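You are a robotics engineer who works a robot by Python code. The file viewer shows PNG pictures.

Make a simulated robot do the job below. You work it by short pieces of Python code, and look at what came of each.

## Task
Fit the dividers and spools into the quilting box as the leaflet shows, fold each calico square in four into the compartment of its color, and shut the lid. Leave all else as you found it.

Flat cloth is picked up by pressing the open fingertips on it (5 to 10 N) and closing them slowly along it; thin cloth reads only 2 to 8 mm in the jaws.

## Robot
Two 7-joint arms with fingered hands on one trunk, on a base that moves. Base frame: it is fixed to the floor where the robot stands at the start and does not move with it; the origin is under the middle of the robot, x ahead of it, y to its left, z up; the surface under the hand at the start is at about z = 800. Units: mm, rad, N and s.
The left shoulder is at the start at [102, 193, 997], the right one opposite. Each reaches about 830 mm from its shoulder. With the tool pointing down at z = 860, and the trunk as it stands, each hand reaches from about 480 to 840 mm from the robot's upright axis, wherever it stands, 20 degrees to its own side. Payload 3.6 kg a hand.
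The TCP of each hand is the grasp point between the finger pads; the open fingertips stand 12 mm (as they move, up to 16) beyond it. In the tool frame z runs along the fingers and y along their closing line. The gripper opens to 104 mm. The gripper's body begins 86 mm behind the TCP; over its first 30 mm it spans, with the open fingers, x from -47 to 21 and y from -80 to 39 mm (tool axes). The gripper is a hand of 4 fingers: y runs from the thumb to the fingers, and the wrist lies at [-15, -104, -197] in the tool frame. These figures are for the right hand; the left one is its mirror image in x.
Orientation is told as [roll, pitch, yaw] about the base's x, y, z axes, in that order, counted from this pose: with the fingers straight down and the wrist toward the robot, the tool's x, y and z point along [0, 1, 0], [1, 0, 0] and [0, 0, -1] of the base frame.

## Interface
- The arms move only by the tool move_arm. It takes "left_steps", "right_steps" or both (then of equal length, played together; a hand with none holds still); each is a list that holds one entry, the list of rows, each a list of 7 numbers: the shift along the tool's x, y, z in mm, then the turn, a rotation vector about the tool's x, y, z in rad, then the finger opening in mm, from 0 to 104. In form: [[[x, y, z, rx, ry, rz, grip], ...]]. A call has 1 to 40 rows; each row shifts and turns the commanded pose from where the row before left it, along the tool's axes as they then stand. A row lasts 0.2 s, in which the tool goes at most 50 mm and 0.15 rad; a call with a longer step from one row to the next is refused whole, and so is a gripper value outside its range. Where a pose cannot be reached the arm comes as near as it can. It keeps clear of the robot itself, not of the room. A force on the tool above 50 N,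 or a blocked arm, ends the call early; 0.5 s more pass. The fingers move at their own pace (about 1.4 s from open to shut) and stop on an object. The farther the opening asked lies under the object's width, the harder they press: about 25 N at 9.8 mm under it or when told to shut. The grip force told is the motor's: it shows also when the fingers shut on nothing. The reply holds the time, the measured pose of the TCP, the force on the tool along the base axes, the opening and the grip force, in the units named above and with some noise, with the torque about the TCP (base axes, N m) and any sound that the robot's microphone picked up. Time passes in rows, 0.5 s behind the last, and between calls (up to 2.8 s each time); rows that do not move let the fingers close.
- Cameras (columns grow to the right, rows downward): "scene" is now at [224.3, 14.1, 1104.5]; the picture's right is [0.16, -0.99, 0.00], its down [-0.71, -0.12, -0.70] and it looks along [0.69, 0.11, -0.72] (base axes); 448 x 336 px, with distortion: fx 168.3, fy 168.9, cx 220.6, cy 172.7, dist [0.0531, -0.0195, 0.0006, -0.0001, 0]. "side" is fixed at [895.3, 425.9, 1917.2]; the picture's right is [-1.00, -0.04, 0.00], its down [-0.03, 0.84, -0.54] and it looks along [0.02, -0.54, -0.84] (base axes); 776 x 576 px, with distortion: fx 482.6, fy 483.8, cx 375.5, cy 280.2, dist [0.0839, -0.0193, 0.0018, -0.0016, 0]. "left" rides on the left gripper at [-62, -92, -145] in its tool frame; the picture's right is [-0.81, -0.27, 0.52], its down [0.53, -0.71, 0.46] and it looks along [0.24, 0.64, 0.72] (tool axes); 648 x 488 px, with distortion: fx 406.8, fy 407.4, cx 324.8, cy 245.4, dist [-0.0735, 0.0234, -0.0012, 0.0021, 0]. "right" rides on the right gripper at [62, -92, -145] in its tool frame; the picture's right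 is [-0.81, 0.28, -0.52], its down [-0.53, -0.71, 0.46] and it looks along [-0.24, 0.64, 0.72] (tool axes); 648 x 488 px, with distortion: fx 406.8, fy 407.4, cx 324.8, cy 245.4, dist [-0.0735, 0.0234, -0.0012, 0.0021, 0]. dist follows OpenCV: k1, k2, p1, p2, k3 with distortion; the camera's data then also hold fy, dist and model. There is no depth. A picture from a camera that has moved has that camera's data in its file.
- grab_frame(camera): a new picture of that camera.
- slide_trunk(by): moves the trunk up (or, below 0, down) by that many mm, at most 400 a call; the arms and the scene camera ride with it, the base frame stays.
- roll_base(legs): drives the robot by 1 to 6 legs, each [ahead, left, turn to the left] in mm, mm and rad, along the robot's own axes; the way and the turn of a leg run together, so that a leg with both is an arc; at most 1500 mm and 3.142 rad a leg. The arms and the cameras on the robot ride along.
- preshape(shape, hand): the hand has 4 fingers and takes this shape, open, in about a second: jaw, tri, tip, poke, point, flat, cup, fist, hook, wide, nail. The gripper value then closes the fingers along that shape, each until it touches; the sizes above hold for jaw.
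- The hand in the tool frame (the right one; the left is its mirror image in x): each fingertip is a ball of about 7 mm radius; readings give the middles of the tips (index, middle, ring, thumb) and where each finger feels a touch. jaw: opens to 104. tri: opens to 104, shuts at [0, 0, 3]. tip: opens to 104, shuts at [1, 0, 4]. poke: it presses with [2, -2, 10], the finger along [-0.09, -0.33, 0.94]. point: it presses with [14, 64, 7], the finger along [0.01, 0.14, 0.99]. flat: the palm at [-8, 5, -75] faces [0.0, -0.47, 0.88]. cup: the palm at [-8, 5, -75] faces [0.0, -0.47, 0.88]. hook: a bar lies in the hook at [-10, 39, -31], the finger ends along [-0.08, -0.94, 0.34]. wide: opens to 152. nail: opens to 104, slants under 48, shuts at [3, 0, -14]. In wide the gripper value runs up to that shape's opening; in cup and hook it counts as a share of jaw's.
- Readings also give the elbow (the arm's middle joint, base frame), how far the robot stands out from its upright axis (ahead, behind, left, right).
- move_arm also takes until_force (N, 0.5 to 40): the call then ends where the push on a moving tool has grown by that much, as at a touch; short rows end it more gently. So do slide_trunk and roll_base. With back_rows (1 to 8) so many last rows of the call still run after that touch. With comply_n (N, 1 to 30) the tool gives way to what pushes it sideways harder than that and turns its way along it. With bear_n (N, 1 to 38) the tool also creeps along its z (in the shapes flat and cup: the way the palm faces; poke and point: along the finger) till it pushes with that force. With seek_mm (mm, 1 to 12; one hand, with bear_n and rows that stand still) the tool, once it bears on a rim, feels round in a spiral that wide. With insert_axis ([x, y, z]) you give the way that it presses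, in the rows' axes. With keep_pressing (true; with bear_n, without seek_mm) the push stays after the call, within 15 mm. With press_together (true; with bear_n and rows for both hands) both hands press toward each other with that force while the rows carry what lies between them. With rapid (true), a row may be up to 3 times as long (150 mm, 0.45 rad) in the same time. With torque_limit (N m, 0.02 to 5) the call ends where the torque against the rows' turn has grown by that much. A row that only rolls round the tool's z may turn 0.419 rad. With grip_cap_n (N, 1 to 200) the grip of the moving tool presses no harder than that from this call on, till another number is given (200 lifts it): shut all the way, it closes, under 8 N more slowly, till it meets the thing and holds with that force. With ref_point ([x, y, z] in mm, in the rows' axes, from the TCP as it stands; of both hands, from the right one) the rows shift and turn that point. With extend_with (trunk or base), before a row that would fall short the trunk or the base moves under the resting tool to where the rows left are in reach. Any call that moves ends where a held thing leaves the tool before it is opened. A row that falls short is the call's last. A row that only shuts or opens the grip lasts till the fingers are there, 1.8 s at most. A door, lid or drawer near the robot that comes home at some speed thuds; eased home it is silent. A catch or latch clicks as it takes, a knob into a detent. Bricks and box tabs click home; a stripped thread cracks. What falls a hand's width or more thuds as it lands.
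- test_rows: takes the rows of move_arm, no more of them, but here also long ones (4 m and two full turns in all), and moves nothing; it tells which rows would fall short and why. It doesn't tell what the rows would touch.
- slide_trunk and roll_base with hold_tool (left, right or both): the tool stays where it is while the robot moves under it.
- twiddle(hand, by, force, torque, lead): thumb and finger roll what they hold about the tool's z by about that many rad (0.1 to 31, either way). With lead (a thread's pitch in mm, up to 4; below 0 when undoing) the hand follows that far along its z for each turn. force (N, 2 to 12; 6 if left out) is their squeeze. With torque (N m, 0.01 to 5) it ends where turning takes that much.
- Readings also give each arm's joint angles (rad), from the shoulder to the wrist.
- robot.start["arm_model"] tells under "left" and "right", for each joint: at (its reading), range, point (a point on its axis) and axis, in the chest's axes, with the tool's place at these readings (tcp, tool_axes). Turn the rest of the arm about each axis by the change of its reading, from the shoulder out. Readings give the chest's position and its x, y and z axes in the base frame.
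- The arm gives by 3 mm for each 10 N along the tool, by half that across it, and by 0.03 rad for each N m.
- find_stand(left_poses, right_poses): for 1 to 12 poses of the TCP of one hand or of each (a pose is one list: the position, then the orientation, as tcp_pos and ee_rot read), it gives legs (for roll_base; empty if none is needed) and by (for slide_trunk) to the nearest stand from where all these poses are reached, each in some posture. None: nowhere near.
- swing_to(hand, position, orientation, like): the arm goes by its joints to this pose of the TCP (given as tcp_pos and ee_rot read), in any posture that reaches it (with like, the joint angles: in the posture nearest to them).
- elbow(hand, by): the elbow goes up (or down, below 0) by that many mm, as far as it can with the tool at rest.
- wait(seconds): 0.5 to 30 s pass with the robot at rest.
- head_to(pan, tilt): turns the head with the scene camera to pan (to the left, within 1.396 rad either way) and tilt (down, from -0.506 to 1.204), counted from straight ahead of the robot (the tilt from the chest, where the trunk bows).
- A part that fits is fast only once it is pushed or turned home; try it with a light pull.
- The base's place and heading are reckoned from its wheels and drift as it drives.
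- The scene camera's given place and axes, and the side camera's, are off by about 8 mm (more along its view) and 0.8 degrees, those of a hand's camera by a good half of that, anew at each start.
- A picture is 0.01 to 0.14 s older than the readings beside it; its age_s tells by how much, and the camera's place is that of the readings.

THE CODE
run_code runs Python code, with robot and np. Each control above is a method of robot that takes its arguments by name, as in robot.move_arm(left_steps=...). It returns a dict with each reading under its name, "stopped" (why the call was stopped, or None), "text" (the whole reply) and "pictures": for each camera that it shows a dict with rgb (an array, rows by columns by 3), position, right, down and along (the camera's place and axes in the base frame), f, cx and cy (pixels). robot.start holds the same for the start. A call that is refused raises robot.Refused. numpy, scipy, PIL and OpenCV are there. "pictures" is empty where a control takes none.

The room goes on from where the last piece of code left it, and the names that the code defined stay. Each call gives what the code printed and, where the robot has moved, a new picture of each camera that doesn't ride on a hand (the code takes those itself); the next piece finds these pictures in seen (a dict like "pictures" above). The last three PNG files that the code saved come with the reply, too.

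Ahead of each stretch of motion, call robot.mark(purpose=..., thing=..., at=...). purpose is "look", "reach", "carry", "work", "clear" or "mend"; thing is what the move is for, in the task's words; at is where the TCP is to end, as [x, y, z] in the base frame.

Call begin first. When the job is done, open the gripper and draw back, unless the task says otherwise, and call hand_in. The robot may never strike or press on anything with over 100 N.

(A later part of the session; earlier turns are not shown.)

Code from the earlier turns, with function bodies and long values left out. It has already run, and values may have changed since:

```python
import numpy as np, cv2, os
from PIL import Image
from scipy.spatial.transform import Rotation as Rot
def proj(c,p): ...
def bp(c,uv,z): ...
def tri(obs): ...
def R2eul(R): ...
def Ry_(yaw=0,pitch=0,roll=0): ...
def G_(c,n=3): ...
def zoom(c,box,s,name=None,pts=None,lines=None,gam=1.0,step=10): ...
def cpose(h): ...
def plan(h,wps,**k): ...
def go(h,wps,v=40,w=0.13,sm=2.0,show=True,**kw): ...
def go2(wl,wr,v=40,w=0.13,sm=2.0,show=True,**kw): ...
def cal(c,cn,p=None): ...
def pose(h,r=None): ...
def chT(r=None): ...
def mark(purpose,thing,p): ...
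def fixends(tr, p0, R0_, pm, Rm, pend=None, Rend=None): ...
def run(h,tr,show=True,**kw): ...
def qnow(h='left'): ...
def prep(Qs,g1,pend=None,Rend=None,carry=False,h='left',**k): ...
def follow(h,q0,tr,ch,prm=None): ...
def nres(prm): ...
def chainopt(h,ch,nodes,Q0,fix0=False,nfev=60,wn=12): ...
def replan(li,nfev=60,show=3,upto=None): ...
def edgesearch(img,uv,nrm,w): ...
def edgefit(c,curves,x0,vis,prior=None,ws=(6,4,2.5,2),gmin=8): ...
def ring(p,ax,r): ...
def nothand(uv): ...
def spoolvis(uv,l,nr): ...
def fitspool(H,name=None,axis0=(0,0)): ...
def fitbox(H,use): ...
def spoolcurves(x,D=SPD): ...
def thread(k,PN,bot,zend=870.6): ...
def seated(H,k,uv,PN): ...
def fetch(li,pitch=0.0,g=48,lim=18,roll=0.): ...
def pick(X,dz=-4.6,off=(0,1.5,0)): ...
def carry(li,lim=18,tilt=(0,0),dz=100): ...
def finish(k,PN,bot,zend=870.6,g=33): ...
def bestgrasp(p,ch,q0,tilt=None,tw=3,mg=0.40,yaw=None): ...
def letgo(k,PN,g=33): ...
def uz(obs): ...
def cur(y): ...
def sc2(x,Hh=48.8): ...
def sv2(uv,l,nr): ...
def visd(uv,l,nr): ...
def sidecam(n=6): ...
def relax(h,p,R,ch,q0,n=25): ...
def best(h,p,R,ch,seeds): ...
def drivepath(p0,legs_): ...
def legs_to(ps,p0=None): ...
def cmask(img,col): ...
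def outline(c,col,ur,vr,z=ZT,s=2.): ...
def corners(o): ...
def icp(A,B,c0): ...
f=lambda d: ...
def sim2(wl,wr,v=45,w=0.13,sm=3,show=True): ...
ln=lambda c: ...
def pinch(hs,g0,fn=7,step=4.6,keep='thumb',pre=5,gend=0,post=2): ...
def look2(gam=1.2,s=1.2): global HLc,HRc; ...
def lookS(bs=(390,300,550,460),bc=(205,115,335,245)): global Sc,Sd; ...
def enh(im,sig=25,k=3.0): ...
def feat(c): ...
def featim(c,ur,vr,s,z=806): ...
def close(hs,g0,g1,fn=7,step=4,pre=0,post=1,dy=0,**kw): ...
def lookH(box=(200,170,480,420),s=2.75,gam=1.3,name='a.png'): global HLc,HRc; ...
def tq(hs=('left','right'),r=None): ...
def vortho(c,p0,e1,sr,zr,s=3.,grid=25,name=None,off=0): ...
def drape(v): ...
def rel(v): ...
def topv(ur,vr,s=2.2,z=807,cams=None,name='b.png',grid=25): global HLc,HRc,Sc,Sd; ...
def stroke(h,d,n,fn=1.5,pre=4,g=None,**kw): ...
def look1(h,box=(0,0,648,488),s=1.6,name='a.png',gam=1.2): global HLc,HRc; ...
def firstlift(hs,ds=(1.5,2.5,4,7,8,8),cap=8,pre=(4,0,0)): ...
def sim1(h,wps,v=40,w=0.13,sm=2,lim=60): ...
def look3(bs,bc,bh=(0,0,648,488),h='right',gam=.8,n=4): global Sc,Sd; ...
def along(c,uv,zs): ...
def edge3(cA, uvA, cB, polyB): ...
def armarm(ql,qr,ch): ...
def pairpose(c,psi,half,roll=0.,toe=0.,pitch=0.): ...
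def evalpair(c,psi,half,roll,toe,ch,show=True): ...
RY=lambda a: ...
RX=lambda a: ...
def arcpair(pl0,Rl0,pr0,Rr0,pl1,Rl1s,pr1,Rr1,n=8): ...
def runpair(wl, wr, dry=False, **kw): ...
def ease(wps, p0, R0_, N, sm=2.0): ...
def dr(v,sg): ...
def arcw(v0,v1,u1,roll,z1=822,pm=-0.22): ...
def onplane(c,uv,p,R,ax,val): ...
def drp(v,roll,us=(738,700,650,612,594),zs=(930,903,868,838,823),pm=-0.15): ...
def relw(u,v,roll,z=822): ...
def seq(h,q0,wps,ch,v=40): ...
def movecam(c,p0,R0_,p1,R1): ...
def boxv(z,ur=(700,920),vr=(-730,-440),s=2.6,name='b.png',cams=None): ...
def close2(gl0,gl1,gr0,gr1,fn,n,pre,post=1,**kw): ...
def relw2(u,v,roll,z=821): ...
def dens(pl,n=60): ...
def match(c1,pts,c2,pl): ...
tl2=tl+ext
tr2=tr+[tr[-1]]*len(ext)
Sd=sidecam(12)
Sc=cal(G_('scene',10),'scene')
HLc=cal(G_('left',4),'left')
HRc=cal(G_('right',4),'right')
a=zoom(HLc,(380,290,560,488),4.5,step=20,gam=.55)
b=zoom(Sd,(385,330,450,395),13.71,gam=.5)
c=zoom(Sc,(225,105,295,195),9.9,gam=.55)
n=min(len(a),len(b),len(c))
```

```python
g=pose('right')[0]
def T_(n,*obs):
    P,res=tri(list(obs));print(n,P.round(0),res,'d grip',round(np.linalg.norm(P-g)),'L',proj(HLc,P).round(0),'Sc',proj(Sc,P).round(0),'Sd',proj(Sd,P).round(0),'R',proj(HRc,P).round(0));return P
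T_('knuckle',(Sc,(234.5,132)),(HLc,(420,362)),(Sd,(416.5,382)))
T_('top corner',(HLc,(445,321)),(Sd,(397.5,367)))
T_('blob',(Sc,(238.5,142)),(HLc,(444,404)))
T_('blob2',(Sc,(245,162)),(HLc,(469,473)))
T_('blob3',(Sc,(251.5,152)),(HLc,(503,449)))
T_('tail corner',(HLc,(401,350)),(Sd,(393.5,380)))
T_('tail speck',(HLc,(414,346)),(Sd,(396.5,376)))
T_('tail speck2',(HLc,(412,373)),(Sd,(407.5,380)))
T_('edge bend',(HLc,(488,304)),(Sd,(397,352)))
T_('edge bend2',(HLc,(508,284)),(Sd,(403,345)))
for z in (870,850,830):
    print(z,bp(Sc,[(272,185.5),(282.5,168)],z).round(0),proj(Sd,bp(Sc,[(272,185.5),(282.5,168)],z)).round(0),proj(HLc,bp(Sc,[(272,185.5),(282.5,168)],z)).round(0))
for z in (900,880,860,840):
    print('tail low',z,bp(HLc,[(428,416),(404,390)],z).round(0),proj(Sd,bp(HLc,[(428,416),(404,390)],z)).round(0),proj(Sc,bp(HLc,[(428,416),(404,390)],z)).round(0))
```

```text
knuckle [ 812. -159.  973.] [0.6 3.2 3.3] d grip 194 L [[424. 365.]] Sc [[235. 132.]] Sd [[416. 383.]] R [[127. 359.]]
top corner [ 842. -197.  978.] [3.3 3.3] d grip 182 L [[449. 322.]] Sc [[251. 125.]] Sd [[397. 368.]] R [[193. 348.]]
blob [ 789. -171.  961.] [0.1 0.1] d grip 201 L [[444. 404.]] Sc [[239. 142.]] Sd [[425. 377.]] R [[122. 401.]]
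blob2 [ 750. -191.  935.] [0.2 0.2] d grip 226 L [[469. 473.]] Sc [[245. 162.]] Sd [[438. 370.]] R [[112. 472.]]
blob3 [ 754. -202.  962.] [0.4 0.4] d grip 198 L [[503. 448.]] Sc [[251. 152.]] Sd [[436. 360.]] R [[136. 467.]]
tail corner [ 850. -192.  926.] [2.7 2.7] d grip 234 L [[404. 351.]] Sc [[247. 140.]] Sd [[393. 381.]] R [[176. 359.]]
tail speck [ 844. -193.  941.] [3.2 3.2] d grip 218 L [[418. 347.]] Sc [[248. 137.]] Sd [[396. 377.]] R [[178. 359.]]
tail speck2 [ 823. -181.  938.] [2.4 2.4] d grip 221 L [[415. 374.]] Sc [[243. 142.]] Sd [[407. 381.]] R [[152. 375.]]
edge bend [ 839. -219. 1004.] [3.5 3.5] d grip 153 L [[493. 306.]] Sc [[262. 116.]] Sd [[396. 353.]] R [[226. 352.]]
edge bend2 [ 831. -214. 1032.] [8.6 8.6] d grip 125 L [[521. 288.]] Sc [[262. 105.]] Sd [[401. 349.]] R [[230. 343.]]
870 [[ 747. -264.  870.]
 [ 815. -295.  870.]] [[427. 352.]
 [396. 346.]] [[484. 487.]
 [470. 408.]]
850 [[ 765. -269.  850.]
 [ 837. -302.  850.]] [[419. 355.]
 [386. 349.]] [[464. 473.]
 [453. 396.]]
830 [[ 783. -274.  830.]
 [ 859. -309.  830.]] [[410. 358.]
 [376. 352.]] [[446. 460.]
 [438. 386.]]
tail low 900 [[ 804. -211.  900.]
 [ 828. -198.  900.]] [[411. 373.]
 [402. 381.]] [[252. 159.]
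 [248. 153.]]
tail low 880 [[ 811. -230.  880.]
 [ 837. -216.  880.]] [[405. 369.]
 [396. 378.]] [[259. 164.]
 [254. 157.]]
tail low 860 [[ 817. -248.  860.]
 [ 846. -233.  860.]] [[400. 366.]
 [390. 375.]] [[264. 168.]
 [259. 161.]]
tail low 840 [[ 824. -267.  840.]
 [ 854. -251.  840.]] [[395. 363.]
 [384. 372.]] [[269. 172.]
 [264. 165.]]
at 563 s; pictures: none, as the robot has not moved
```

```python
ch=chT();qr=qnow('right');ql=qnow('left')
for pos in ((780,-240,1150),(730,-240,1150),(800,-180,1150),(850,-200,1150)):
  for psi in (0.8,1.1,1.4,1.7):
    for ro in (0.05,0.4):
        Q,e,mc=seq('right',qr,[(pos,Ry_(psi,-0.1,ro))],ch);print(pos,psi,ro,Q[-1].round(2),e,mc)
for pos in ((760,-190,945),(710,-190,945),(800,-140,945)):
  for yw in (-0.3,-0.6,-0.9):
    for ro,pi_ in ((-1.1,0),(-0.8,0),(-0.8,-0.4)):
        Q,e,mc=seq('left',ql,[(pos,Ry_(yw,pi_,ro))],ch);print('L',pos,yw,ro,pi_,Q[-1].round(2),e,mc)
```

```text
(780, -240, 1150) 0.8 0.05 [ 2.44  0.63 -1.1   1.65 -1.46  1.45 -2.8 ] 0 {'marg': 0.2}
(780, -240, 1150) 0.8 0.4 [ 2.28  0.62 -0.96  1.5  -1.28  1.45 -2.82] 0 {'marg': 0.18}
(780, -240, 1150) 1.1 0.05 [ 2.17  0.61 -0.77  1.77 -1.54  1.58 -2.96] 52 {'marg': 0.05}
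(780, -240, 1150) 1.1 0.4 [ 2.13  0.43 -0.64  1.39 -1.36  1.72 -2.99] 16 {'marg': 0.01}
(780, -240, 1150) 1.4 0.05 [ 2.24  0.59 -0.87  1.77 -1.39  1.49 -3.  ] 61 {'marg': 0.01}
(780, -240, 1150) 1.4 0.4 [ 1.98  0.49 -0.53  1.67 -1.51  1.78 -3.  ] 55 {'marg': 0.0}
(780, -240, 1150) 1.7 0.05 [ 2.07  0.39 -0.54  1.89 -1.62  1.79 -2.96] 79 {'self': (25, 16, 7), 'marg': 0.04}
(780, -240, 1150) 1.7 0.4 [ 2.09  0.38 -0.6   1.64 -1.52  1.81 -2.98] 57 {'marg': 0.02}
(730, -240, 1150) 0.8 0.05 [ 2.46  0.7  -1.08  1.84 -1.42  1.46 -2.66] 0 {'marg': 0.3}
(730, -240, 1150) 0.8 0.4 [ 2.31  0.73 -0.98  1.72 -1.22  1.4  -2.68] 0 {'marg': 0.31}
(730, -240, 1150) 1.1 0.05 [ 2.23  0.57 -0.77  1.72 -1.41  1.64 -2.98] 0 {'marg': 0.02}
(730, -240, 1150) 1.1 0.4 [ 2.15  0.53 -0.71  1.52 -1.22  1.66 -2.95] 0 {'marg': 0.02}
(730, -240, 1150) 1.4 0.05 [ 2.14  0.47 -0.61  1.78 -1.37  1.74 -2.99] 40 {'marg': 0.01}
(730, -240, 1150) 1.4 0.4 [ 2.03  0.29 -0.42  1.47 -1.31  1.95 -3.  ] 26 {'marg': 0.0}
(730, -240, 1150) 1.7 0.05 [ 2.1   0.62 -0.65  2.09 -1.54  1.7  -2.98] 61 {'self': (12, 15, 7), 'marg': 0.02}
(730, -240, 1150) 1.7 0.4 [ 2.07  0.4  -0.61  1.62 -1.06  1.75 -2.97] 83 {'marg': 0.04}
(800, -180, 1150) 0.8 0.05 [ 2.46  0.45 -1.16  1.51 -1.52  1.41 -2.77] 0 {'marg': 0.23}
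(800, -180, 1150) 0.8 0.4 [ 2.32  0.46 -1.01  1.38 -1.34  1.4  -2.8 ] 0 {'marg': 0.2}
(800, -180, 1150) 1.1 0.05 [ 2.27  0.37 -0.85  1.53 -1.59  1.58 -2.93] 25 {'marg': 0.07}
(800, -180, 1150) 1.1 0.4 [ 2.12  0.26 -0.59  1.3  -1.53  1.72 -2.98] 17 {'marg': 0.02}
(800, -180, 1150) 1.4 0.05 [ 2.3   0.45 -0.94  1.67 -1.49  1.49 -2.99] 54 {'marg': 0.01}
(800, -180, 1150) 1.4 0.4 [-0.66  2.57  1.94  2.18 -1.64  1.11 -1.85] 562 {'lid': (8, 9, 0), 'gap': (-1, 9, 1), 'self': (-56, 14, 7), 'marg': 0.0}
(800, -180, 1150) 1.7 0.05 [ 2.3   0.45 -0.92  1.84 -1.53  1.52 -2.95] 90 {'self': (7, 14, 7), 'marg': 0.06}
(800, -180, 1150) 1.7 0.4 [ 2.26  0.5  -1.01  1.65 -1.08  1.32 -2.97] 214 {'marg': 0.03}
(850, -200, 1150) 0.8 0.05 [ 2.45  0.41 -1.16  1.29 -1.52  1.4  -2.96] 0 {'marg': 0.04}
(850, -200, 1150) 0.8 0.4 [ 2.23  0.3  -0.73  1.1  -1.58  1.6  -2.99] 0 {'marg': 0.02}
(850, -200, 1150) 1.1 0.05 [ 2.41  0.47 -1.12  1.5  -1.51  1.4  -2.92] 45 {'marg': 0.08}
(850, -200, 1150) 1.1 0.4 [ 2.25  0.42 -0.92  1.28 -1.32  1.46 -3.  ] 43 {'marg': 0.01}
(850, -200, 1150) 1.4 0.05 [ 2.4   0.49 -1.1   1.63 -1.48  1.41 -2.95] 80 {'marg': 0.05}
(850, -200, 1150) 1.4 0.4 [ 2.22  0.4  -0.87  1.43 -1.45  1.57 -2.97] 73 {'marg': 0.03}
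(850, -200, 1150) 1.7 0.05 [ 2.38  0.5  -1.07  1.76 -1.47  1.41 -2.97] 117 {'self': (32, 16, 7), 'marg': 0.03}
(850, -200, 1150) 1.7 0.4 [ 0.57  1.96  0.49  2.5  -1.06  0.42 -3.  ] 633 {'self': (18, 13, 7), 'marg': 0.0}
L (760, -190, 945) -0.3 -1.1 0 [ 1.88  0.98 -1.42  1.98  1.85 -0.4   0.79] 0 {'marg': 0.5}
L (760, -190, 945) -0.3 -0.8 0 [ 2.07  0.93 -1.49  2.04  1.48 -0.62  1.11] 0 {'marg': 0.47}
L (760, -190, 945) -0.3 -0.8 -0.4 [ 1.81  1.02 -1.37  2.18  0.81 -0.36  1.34] 0 {'marg': 0.33}
L (760, -190, 945) -0.6 -1.1 0 [ 1.8   0.83 -1.25  1.7   2.28 -0.78  0.23] 0 {'marg': 0.56}
L (760, -190, 945) -0.6 -0.8 0 [ 1.99  0.84 -1.37  1.8   1.97 -0.79  0.44] 0 {'marg': 0.56}
L (760, -190, 945) -0.6 -0.8 -0.4 [ 1.75  0.94 -1.24  1.93  2.04 -0.47  0.03] 0 {'marg': 0.52}
L (760, -190, 945) -0.9 -1.1 0 [ 1.84  0.64 -1.23  1.38  2.41 -1.17 -0.03] 0 {'marg': 0.45}
L (760, -190, 945) -0.9 -0.8 0 [ 1.96  0.69 -1.3   1.53  2.2  -1.09  0.04] 0 {'marg': 0.57}
L (760, -190, 945) -0.9 -0.8 -0.4 [ 1.72  0.78 -1.12  1.64  2.33 -0.88 -0.36] 0 {'marg': 0.54}
L (710, -190, 945) -0.3 -1.1 0 [ 1.91  1.08 -1.49  2.18  1.61 -0.33  1.05] 0 {'marg': 0.33}
L (710, -190, 945) -0.3 -0.8 0 [ 2.07  1.02 -1.49  2.24  1.31 -0.64  1.3 ] 0 {'marg': 0.27}
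L (710, -190, 945) -0.3 -0.8 -0.4 [ 1.75  1.1  -1.34  2.37  0.6  -0.43  1.54] 0 {'marg': 0.14}
L (710, -190, 945) -0.6 -1.1 0 [ 1.79  0.95 -1.29  1.93  2.23 -0.67  0.31] 0 {'marg': 0.53}
L (710, -190, 945) -0.6 -0.8 0 [ 2.    0.94 -1.41  2.02  1.88 -0.72  0.58] 0 {'marg': 0.49}
L (710, -190, 945) -0.6 -0.8 -0.4 [ 1.78  1.06 -1.33  2.14  1.91 -0.36  0.2 ] 0 {'marg': 0.38}
L (710, -190, 945) -0.9 -1.1 0 [ 1.8   0.77 -1.24  1.65  2.4  -1.04  0.04] 0 {'marg': 0.46}
L (710, -190, 945) -0.9 -0.8 0 [ 1.95  0.8  -1.32  1.78  2.16 -0.99  0.15] 0 {'marg': 0.56}
L (710, -190, 945) -0.9 -0.8 -0.4 [ 1.69  0.9  -1.14  1.88  2.31 -0.76 -0.29] 0 {'marg': 0.54}
L (800, -140, 945) -0.3 -1.1 0 [ 1.81  0.99 -1.29  1.78  2.16 -0.57  0.42] 0 {'marg': 0.56}
L (800, -140, 945) -0.3 -0.8 0 [ 2.03  0.97 -1.43  1.86  1.77 -0.67  0.74] 0 {'marg': 0.56}
L (800, -140, 945) -0.3 -0.8 -0.4 [ 1.9   1.08 -1.45  2.    1.53 -0.24  0.64] 0 {'marg': 0.5}
L (800, -140, 945) -0.6 -1.1 0 [ 1.81  0.82 -1.21  1.47  2.38 -0.97  0.07] 0 {'marg': 0.48}
L (800, -140, 945) -0.6 -0.8 0 [ 1.96  0.85 -1.31  1.59  2.11 -0.93  0.21] 0 {'marg': 0.58}
L (800, -140, 945) -0.6 -0.8 -0.4 [ 1.7   0.94 -1.13  1.73  2.25 -0.65 -0.23] 0 {'marg': 0.56}
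L (800, -140, 945) -0.9 -1.1 0 [ 1.88  0.6  -1.21  1.09  2.45 -1.38 -0.15] 0 {'marg': 0.41}
L (800, -140, 945) -0.9 -0.8 0 [ 1.97  0.67 -1.27  1.29  2.26 -1.26 -0.13] 0 {'marg': 0.58}
L (800, -140, 945) -0.9 -0.8 -0.4 [ 1.74  0.76 -1.08  1.4   2.41 -1.07 -0.49] 0 {'marg': 0.45}
at 563 s; pictures: none, as the robot has not moved
```

```python
Rg=Ry_(-0.9,0,-1.0);pg=np.array([735,-190,944.]);z=Rg[:,2]
wl=[(pg-z*110+[0,15,0],Ry_(-0.7,0,-1.0),34),(pg-z*62,Rg,32,14)]
wr=[((748,-245,1150),Ry_(0.8,-0.1,0.1),0)]
o=sim2(wl,wr,v=22,w=0.07)
print(seq('left',o['left'][-1],[(pg,Rg)],chT())[1:],plan('left',wl,v=22,w=0.07)[0].__len__())
```

```text
left 18 rows {'marg': 0.48} err 0.0 [ 1.94  0.68 -1.22  1.33  2.38 -1.26 -0.02]
right 18 rows {'marg': 0.28} err 0.0 [ 2.41  0.69 -1.05  1.76 -1.42  1.47 -2.72]
arm-arm 152 ['every row is in reach', 'left fingertips at the last pose, as now bent (base frame): [[795.0, 28.0, 981.0], [801.0, 36.0, 967.0], [808.0, 46.0, 954.0], [756.0, 61.0, 976.0]]', 'right fingertips at the last pose, as now bent (base frame): [[772.0, -35.0, 1147.0], [785.0, -45.0, 1145.0], [799.0, -55.0, 1147.0], [773.0, -46.0, 1146.0]]']
(0, {'marg': 0.49}) 17
at 563 s; pictures: scene, side
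```

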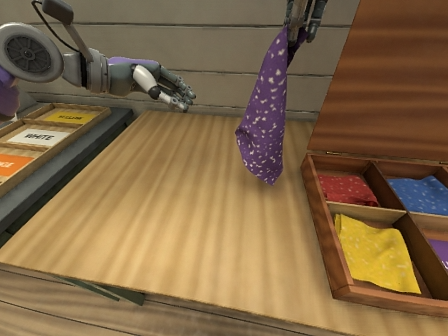

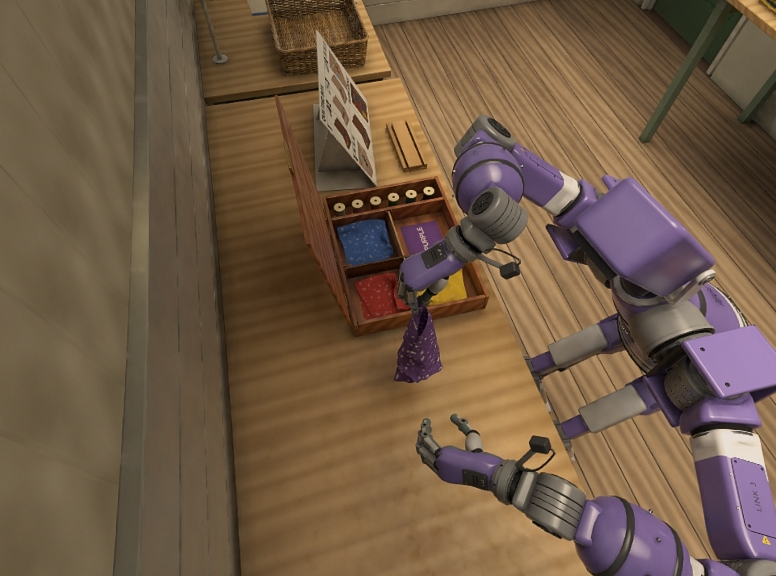

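```python
mark('mend','purple calico square',pg)
r=go2(wl,wr,v=22,w=0.07,sm=4)
look2(gam=.7)
lookS((400,280,560,440),(170,20,350,220))
```

```text
t 566.6 stopped: None
  left [ 777.3 -159.3  978.2] [-1.002  0.001 -0.894] F [ 0.8  0.5 -0.4] M [-0.   -0.01 -0.01] w 32.7 gf 0.1 q [ 1.92  0.66 -1.2   1.32  2.36 -1.26 -0.02]
  right [ 749.2 -244.5 1151.3] [ 0.097 -0.105  0.798] F [-0.1 -0.6 -0.5] M [-0.   -0.01 -0.02] w 0.0 gf 8.8 q [ 2.52  0.73 -1.2   1.77 -1.35  1.36 -2.74]
  | left joints allow a turn about the tool's z of: [1.047, -2.269]
  | right joints allow a turn about the tool's z of: [1.92, -0.175]
  | stops so far: 1
at 567 s; pictures: scene, side, a.png, b.png
```

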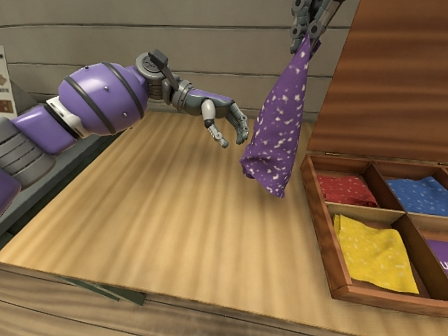

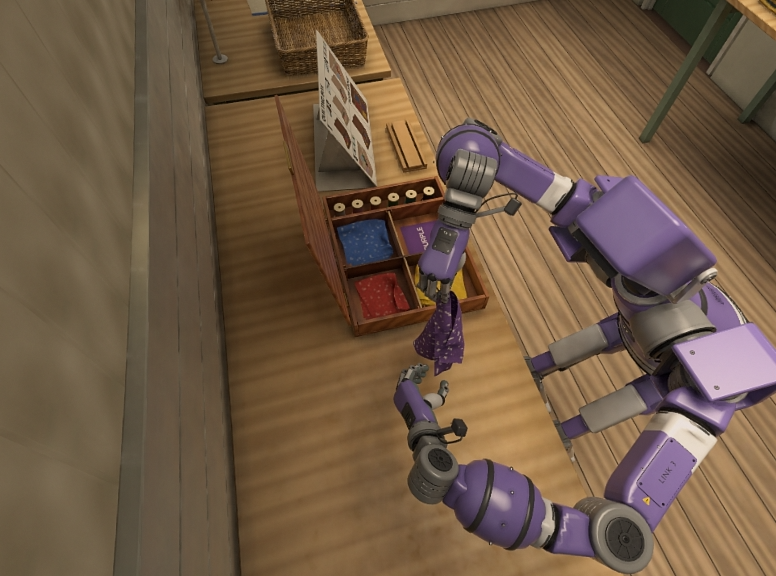

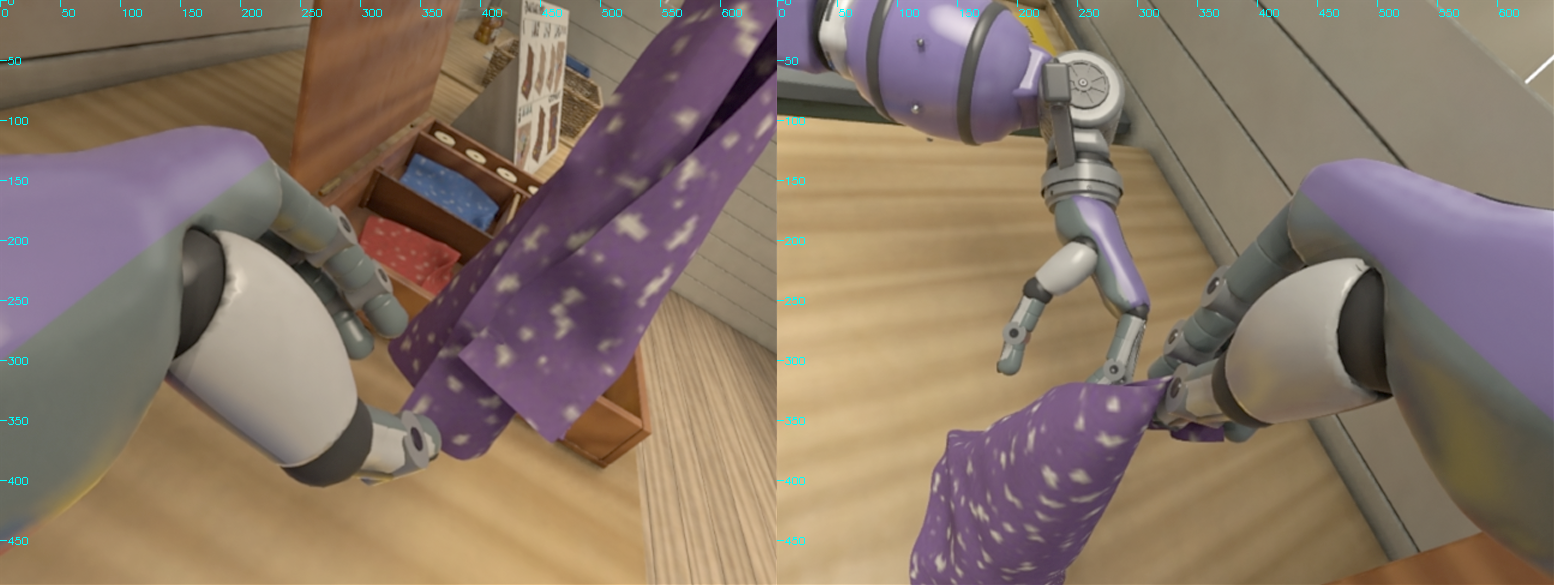

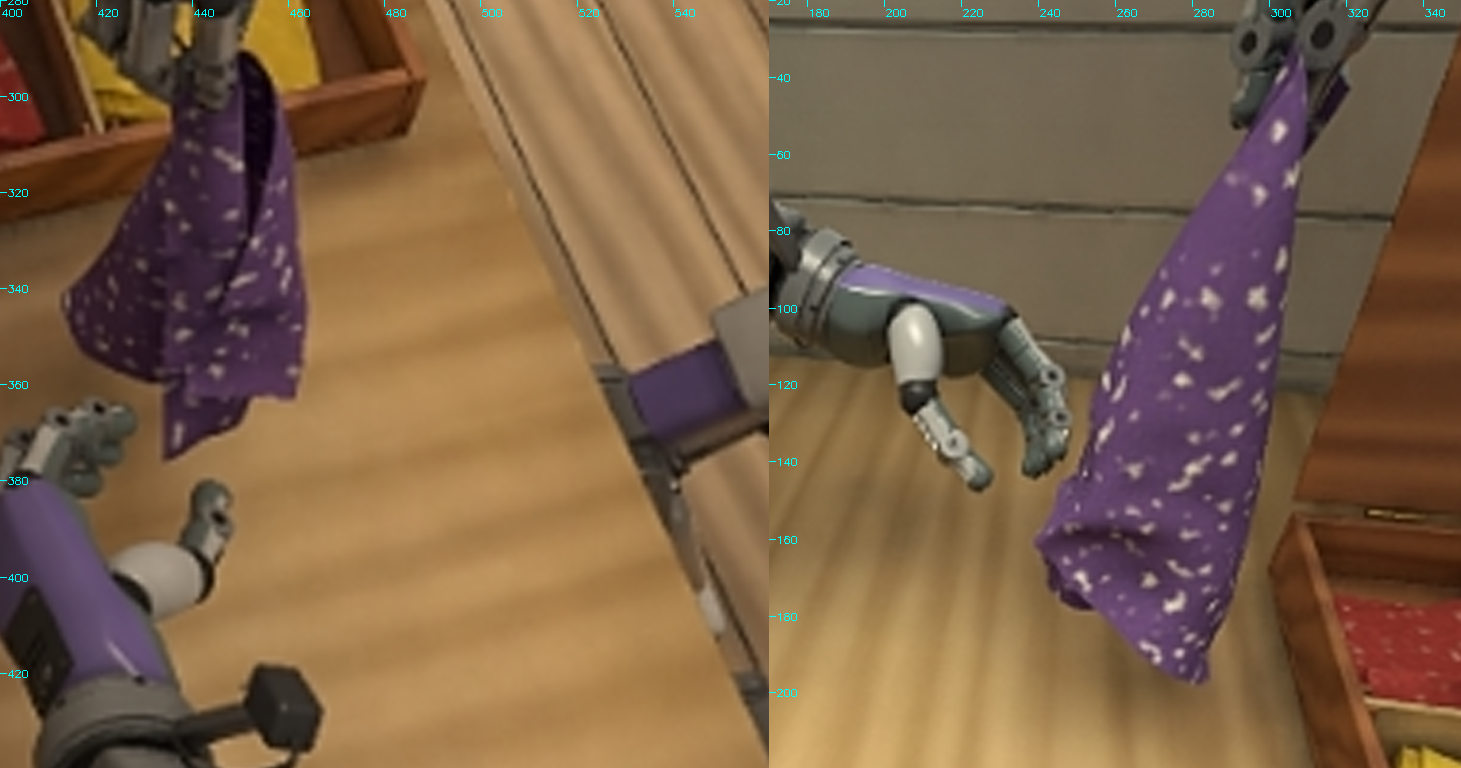

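```python
Sd=sidecam(12);Sc=cal(G_('scene',10),'scene');HLc=cal(G_('left',4),'left');HRc=cal(G_('right',4),'right')
a=zoom(HLc,(300,190,560,420),4,step=20,gam=.55);Image.fromarray(a).save('a.png')
b=zoom(Sd,(405,315,470,390),12,gam=.5);c=zoom(Sc,(215,115,300,205),10,gam=.55);n=min(len(b),len(c));Image.fromarray(np.concatenate([b[:n],c[:n]],1)).save('b.png')
```

```text
at 567 s; pictures: a.png, b.png
```

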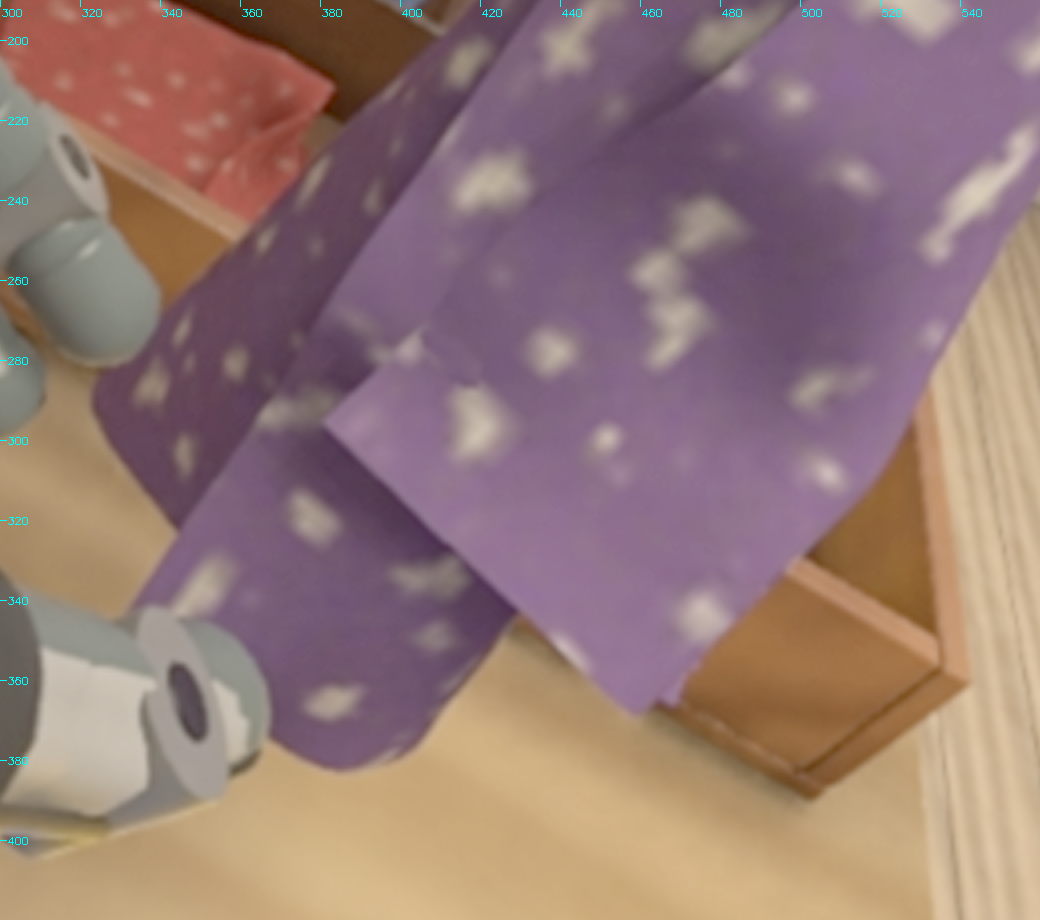

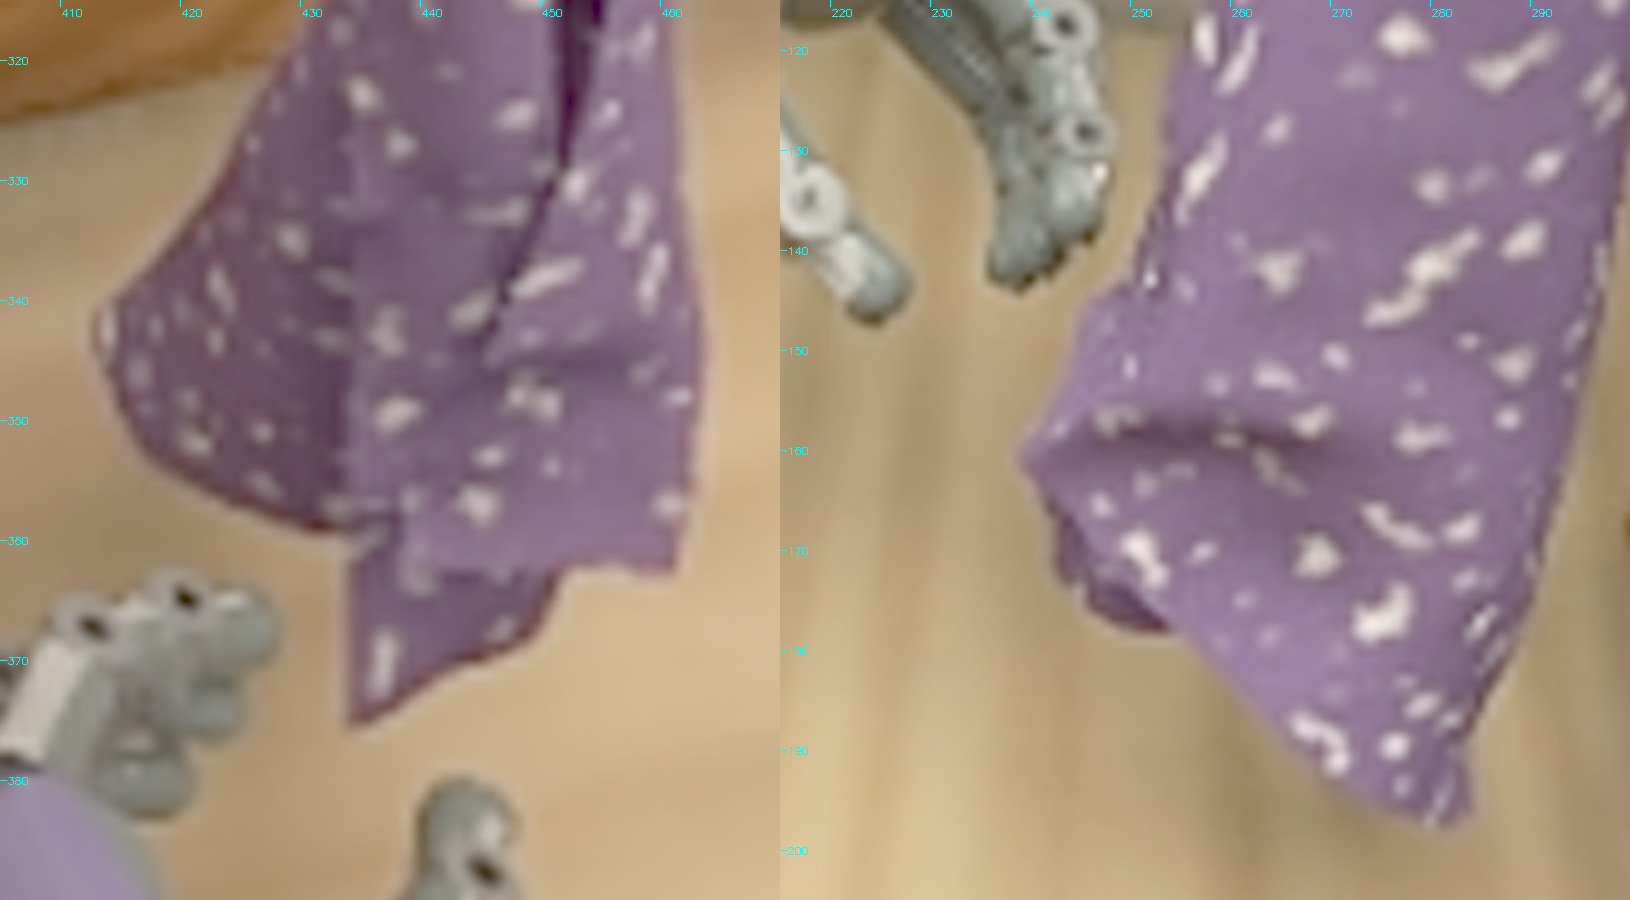

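```python
g=pose('right')[0];p,R=pose('left')
def T_(n,*obs):
    P,res=tri(list(obs));print(n,P.round(0),res,'d grip',round(np.linalg.norm(P-g)),'tool',(R.T@(P-p)).round(0),'Sc',proj(Sc,P).round(0),'Sd',proj(Sd,P).round(0));return P
A={}
A['P2']=T_('P2',(HLc,(381,297)),(Sd,(438.5,362.5)))
T_('P2 sc',(HLc,(381,297)),(Sc,(245,146)))
A['kn']=T_('knuckle',(HLc,(459,368)),(Sd,(461,362.5)))
T_('knuckle sc',(HLc,(459,368)),(Sc,(238.7,161)))
T_('edge speck sc',(HLc,(442,352)),(Sc,(243,158)))
T_('s(420,296) sc',(HLc,(420,296)),(Sc,(250,151.5)))
T_('s(475,344) sc',(HLc,(475,344)),(Sc,(248,157)))
for a_,b_ in [((420,296),(445,357)),((438,278),(446,353)),((452,300),(451,354)),((475,344),(460.5,357)),((403,277),(439,357)),((470,257),(449,348)),((379,319),(440,363)),((423,235),(438,349)),((350,337),(437,370)),((383,365),(447,367.5)),((441,201),(437,342.5)),((371,293),(436,360))]:
    T_(str(a_),(HLc,a_),(Sd,b_))
print(np.array(r['left_fingertips']),proj(Sd,p+np.array(r['left_fingertips'])@R.T),proj(Sc,p+np.array(r['left_fingertips'])@R.T))
```

```text
P2 [ 756. -191.  975.] [2. 2.] d grip 184 tool [-17.  11.  32.] Sc [[247. 147.]] Sd [[438. 363.]]
P2 sc [ 758. -187.  977.] [0.4 0.4] d grip 184 tool [-16.  10.  28.] Sc [[245. 146.]] Sd [[437. 364.]]
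knuckle [ 708. -183.  968.] [0.8 0.8] d grip 198 tool [-29. -25.  64.] Sc [[241. 165.]] Sd [[461. 362.]]
knuckle sc [ 712. -178.  973.] [0.2 0.2] d grip 194 tool [-30. -27.  56.] Sc [[239. 161.]] Sd [[460. 364.]]
edge speck sc [ 721. -184.  972.] [1.8 1.8] d grip 191 tool [-27. -16.  53.] Sc [[242. 159.]] Sd [[454. 362.]]
s(420,296) sc [ 740. -199.  979.] [1.8 1.8] d grip 178 tool [-30.   8.  45.] Sc [[251. 151.]] Sd [[444. 357.]]
s(475,344) sc [ 711. -192.  983.] [3.9 3.9] d grip 180 tool [-43. -16.  59.] Sc [[246. 158.]] Sd [[459. 356.]]
(420, 296) [ 741. -196.  984.] [1.6 1.6] d grip 175 tool [-32.   6.  40.] Sc [[249. 149.]] Sd [[444. 357.]]
(438, 278) [ 739. -199.  996.] [1.5 1.5] d grip 162 tool [-44.   7.  37.] Sc [[251. 145.]] Sd [[445. 353.]]
(452, 300) [ 728. -197.  991.] [1.1 1.1] d grip 169 tool [-44.  -2.  46.] Sc [[250. 150.]] Sd [[450. 354.]]
(475, 344) [ 708. -190.  980.] [0.7 0.7] d grip 184 tool [-41. -19.  61.] Sc [[245. 160.]] Sd [[460. 357.]]
(403, 277) [ 753. -197.  987.] [1.1 1.1] d grip 171 tool [-30.  15.  31.] Sc [[250. 144.]] Sd [[438. 357.]]
(470, 257) [ 734. -201. 1013.] [1.3 1.3] d grip 146 tool [-62.   5.  32.] Sc [[254. 139.]] Sd [[448. 348.]]
(379, 319) [ 749. -196.  958.] [1.8 1.8] d grip 200 tool [-7. 11. 49.] Sc [[248. 156.]] Sd [[439. 363.]]
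(423, 235) [ 755. -206. 1007.] [1.9 1.9] d grip 149 tool [-50.  23.  23.] Sc [[256. 135.]] Sd [[437. 349.]]
(350, 337) [ 757. -187.  944.] [1.8 1.8] d grip 215 tool [11.  9. 46.] Sc [[244. 158.]] Sd [[436. 370.]]
(383, 365) [ 732. -192.  933.] [1.8 1.8] d grip 225 tool [ 8. -3. 71.] Sc [[245. 169.]] Sd [[446. 368.]]
(441, 201) [ 757. -214. 1023.] [1.9 1.9] d grip 132 tool [-65.  30.  18.] Sc [[261. 128.]] Sd [[436. 343.]]
(371, 293) [ 759. -200.  967.] [3.1 3.1] d grip 190 tool [-12.  20.  40.] Sc [[251. 150.]] Sd [[435. 361.]]
[[ -5.8  24.4   3.4]
 [ 10.8  22.5   4.5]
 [ 28.2  24.5  -0.9]
 [  0.1 -23.8   2.8]] [[424.279 368.78 ]
 [422.304 375.025]
 [417.276 381.721]
 [442.849 384.923]] [[243.794 136.334]
 [240.579 140.239]
 [237.67  141.188]
 [224.577 143.58 ]]
at 567 s; pictures: none, as the robot has not moved
```

```python
zt=np.array([-0.78,-0.55,-0.30]);zt/=np.linalg.norm(zt);xt=np.array([0.05,0.44,-0.9]);xt-=zt*(xt@zt);xt/=np.linalg.norm(xt);Rg=np.c_[xt,np.cross(zt,xt),zt]
print(Rg.round(2),R2eul(Rg).round(2),'turn',Rot.from_matrix(cpose('left')[1].T@Rg).magnitude())
gg=24;IDX=np.array([-6,gg/2+8,3.5]);THB=np.array([0,-gg/2-8,3])
tcp_for=lambda idx:np.array(idx,float)-Rg@IDX
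W=[(760,-163,958),(742,-178,952),(739,-197,956),(738,-209,984)]
for w_ in W: print(w_,'tcp',tcp_for(w_).round(0),'thumb',(tcp_for(w_)+Rg@THB).round(0))
Q=sim1('left',[(tcp_for(W[0]),Rg,gg,14)]+[(tcp_for(w_),None,gg,8) for w_ in W[1:]],w=0.08)
print(pose('left')[0]-cpose('left')[0])
```

```text
[[ 0.04  0.62 -0.78]
 [ 0.43 -0.71 -0.55]
 [-0.9  -0.31 -0.3 ]] [-1.25  0.32 -0.85] turn 0.41249612204432
(760, -163, 958) tcp [ 750. -144.  960.] thumb [ 736. -132.  965.]
(742, -178, 952) tcp [ 732. -159.  954.] thumb [ 718. -147.  959.]
(739, -197, 956) tcp [ 729. -178.  958.] thumb [ 715. -166.  963.]
(738, -209, 984) tcp [ 728. -190.  986.] thumb [ 714. -178.  991.]
left 17 rows {'marg': 0.42} err 0.0 [ 1.93  0.7  -1.29  1.51  2.42 -1.19  0.42] arm-arm 121 | every row is in reach
[ 1.415 -1.691  0.701]
at 567 s; pictures: scene, side
```

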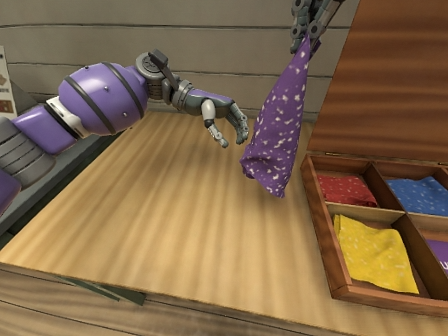

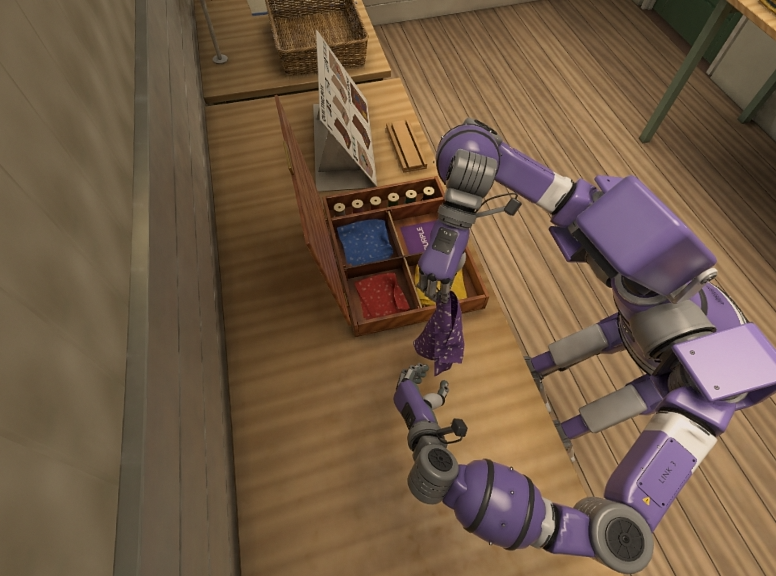

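```python
off=pose('left')[0]-cpose('left')[0]
mark('mend','purple calico square',tcp_for(W[2]))
r=go('left',[(tcp_for(W[0])-off,Rg,gg,14),(tcp_for(W[1])-off,None,gg,10),(tcp_for(W[2])-off,None,gg,6)],w=0.1)
print(r['left_fingertips'])
def lookC():
    global Sd,Sc,HLc,HRc
    Sd=sidecam(8);Sc=cal(G_('scene',8),'scene');HLc=cal(G_('left',3),'left');HRc=cal(G_('right',2),'right')
    a=zoom(HLc,(230,160,490,420),3.6,step=20,gam=.55);Image.fromarray(a).save('a.png')
    b=zoom(Sd,(405,315,480,400),10,gam=.5);c=zoom(Sc,(215,120,300,205),10,gam=.55);n=min(len(b),len(c));Image.fromarray(np.concatenate([b[:n],c[:n]],1)).save('b.png')
lookC()
```

```text
t 569.4 stopped: None
  left [ 730.9 -178.6  957.7] [-1.249  0.315 -0.849] F [-0.2 -0.3  0.8] M [-0.02  0.01  0.  ] w 24.0 gf 0.0 q [ 1.87  0.72 -1.29  1.48  2.42 -1.2   0.34]
  | left joints allow a turn about the tool's z of: [1.571, -1.92]
  | stops so far: 1
[[-6.7, 19.3, 3.2], [11.1, 18.9, 3.9], [28.2, 19.5, -0.1], [0.4, -19.7, 2.5]]
at 570 s; pictures: scene, side, a.png, b.png
```

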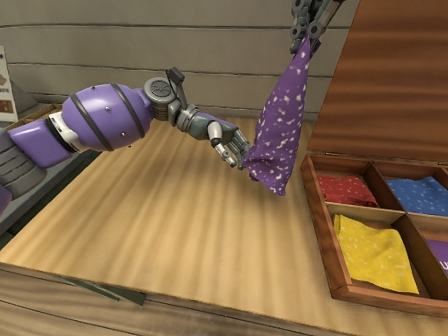

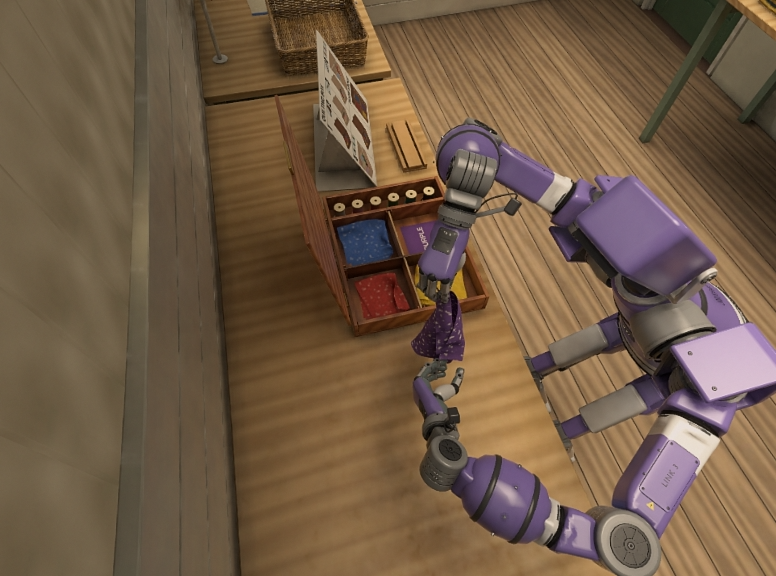

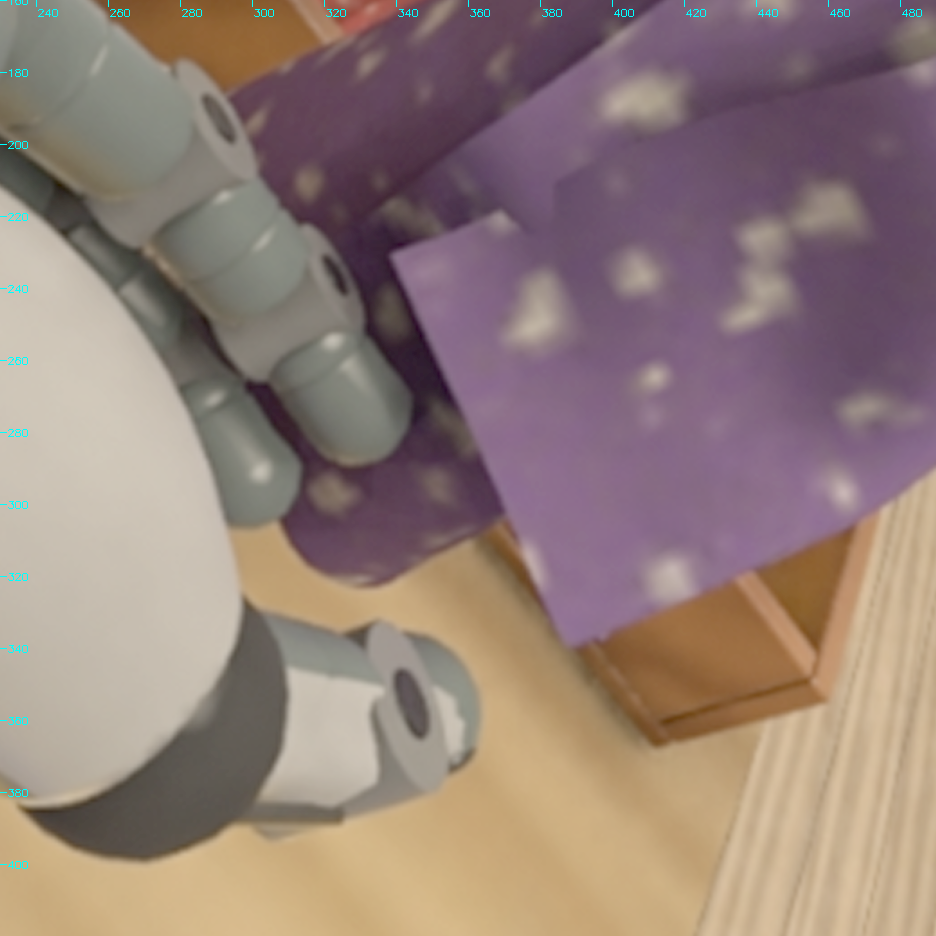

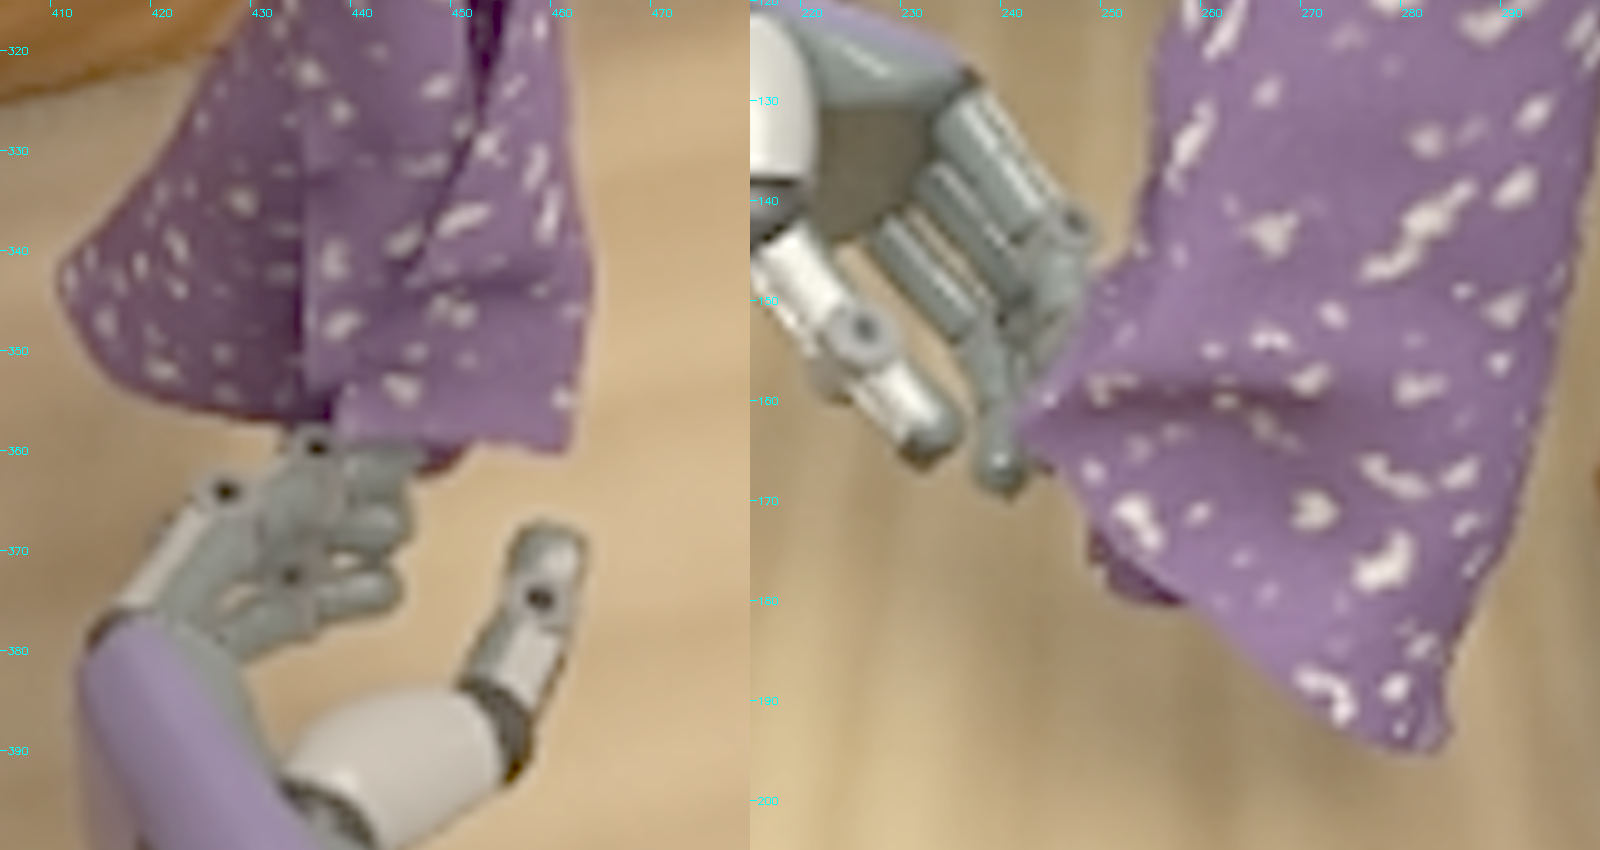

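```python
g=pose('right')[0];p,R=pose('left');TP=p+np.array(r['left_fingertips'])@R.T;print(TP.round(0),proj(Sd,TP).round(1),proj(HLc,TP).round(0))
T_('P2',(HLc,(338,231)),(Sd,(438.5,359)))
T_('knuckle',(HLc,(389,339)),(Sd,(461.7,360)))
T_('knuckle',(HLc,(389,339)),(Sc,(241.5,162)))
for a_,b_ in [((380,246),(445,354)),((407,235),(446,350)),((411,264),(451.5,351)),((416,320),(461,355)),((369,221),(439.5,354)),((409,188),(439,347.5))]:
    T_(str(a_),(HLc,a_),(Sd,b_))
```

```text
[[ 740. -197.  957.]
 [ 740. -189.  941.]
 [ 744. -180.  926.]
 [ 717. -166.  963.]] [[443.  361.9]
 [443.3 368.2]
 [442.  375.2]
 [458.9 372. ]] [[329. 275.]
 [299. 296.]
 [265. 311.]
 [342. 359.]]
P2 [ 753. -198.  976.] [1.6 1.6] d grip 182 tool [-24.  22. -12.] Sc [[250. 148.]] Sd [[438. 359.]]
knuckle [ 704. -188.  969.] [0.8 0.8] d grip 196 tool [-15. -14.  22.] Sc [[243. 166.]] Sd [[461. 360.]]
knuckle [ 709. -183.  974.] [0.6 0.6] d grip 192 tool [-17. -16.  15.] Sc [[241. 162.]] Sd [[460. 361.]]
(380, 246) [ 738. -202.  985.] [1.1 1.1] d grip 172 tool [-34.  13.  -1.] Sc [[252. 149.]] Sd [[444. 354.]]
(407, 235) [ 736. -205.  996.] [0.9 0.9] d grip 160 tool [-46.  11.  -1.] Sc [[255. 146.]] Sd [[446. 350.]]
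(411, 264) [ 725. -203.  991.] [1.2 1.2] d grip 167 tool [-41.   3.   8.] Sc [[253. 151.]] Sd [[451. 351.]]
(416, 320) [ 706. -193.  982.] [0.6 0.6] d grip 182 tool [-30. -13.  20.] Sc [[247. 160.]] Sd [[461. 355.]]
(369, 221) [ 750. -204.  987.] [0.8 0.8] d grip 169 tool [-36.  21. -10.] Sc [[253. 145.]] Sd [[439. 354.]]
(409, 188) [ 752. -209. 1007.] [1. 1.] d grip 148 tool [-57.  19. -14.] Sc [[258. 137.]] Sd [[438. 348.]]
at 570 s; pictures: none, as the robot has not moved
```

```python
pc,Rc2=cpose('left');Rc_=Rc2
t1=pc+Rc2@np.array([-4,2.5,4.]);t2=pc+Rc2@np.array([-33,3.5,4.])
mark('mend','purple calico square',t2)
r=go('left',[(t1,None,gg,5),(t2,None,gg,8)],sm=1.5)
print(r['left_fingertips']);lookC()
```

```text
t 571.2 stopped: None
  left [ 729.4 -197.4  984.1] [-1.249  0.315 -0.849] F [-0.1 -0.2 -1.3] M [-0.01 -0.01  0.  ] w 24.0 gf 0.1 q [ 1.92  0.69 -1.28  1.51  2.4  -1.18  0.43]
  | left joints allow a turn about the tool's z of: [1.745, -1.745]
  | stops so far: 1
[[-6.7, 19.3, 3.2], [11.1, 18.9, 3.9], [28.2, 19.5, -0.1], [0.4, -19.7, 2.5]]
at 571 s; pictures: scene, side, a.png, b.png
```

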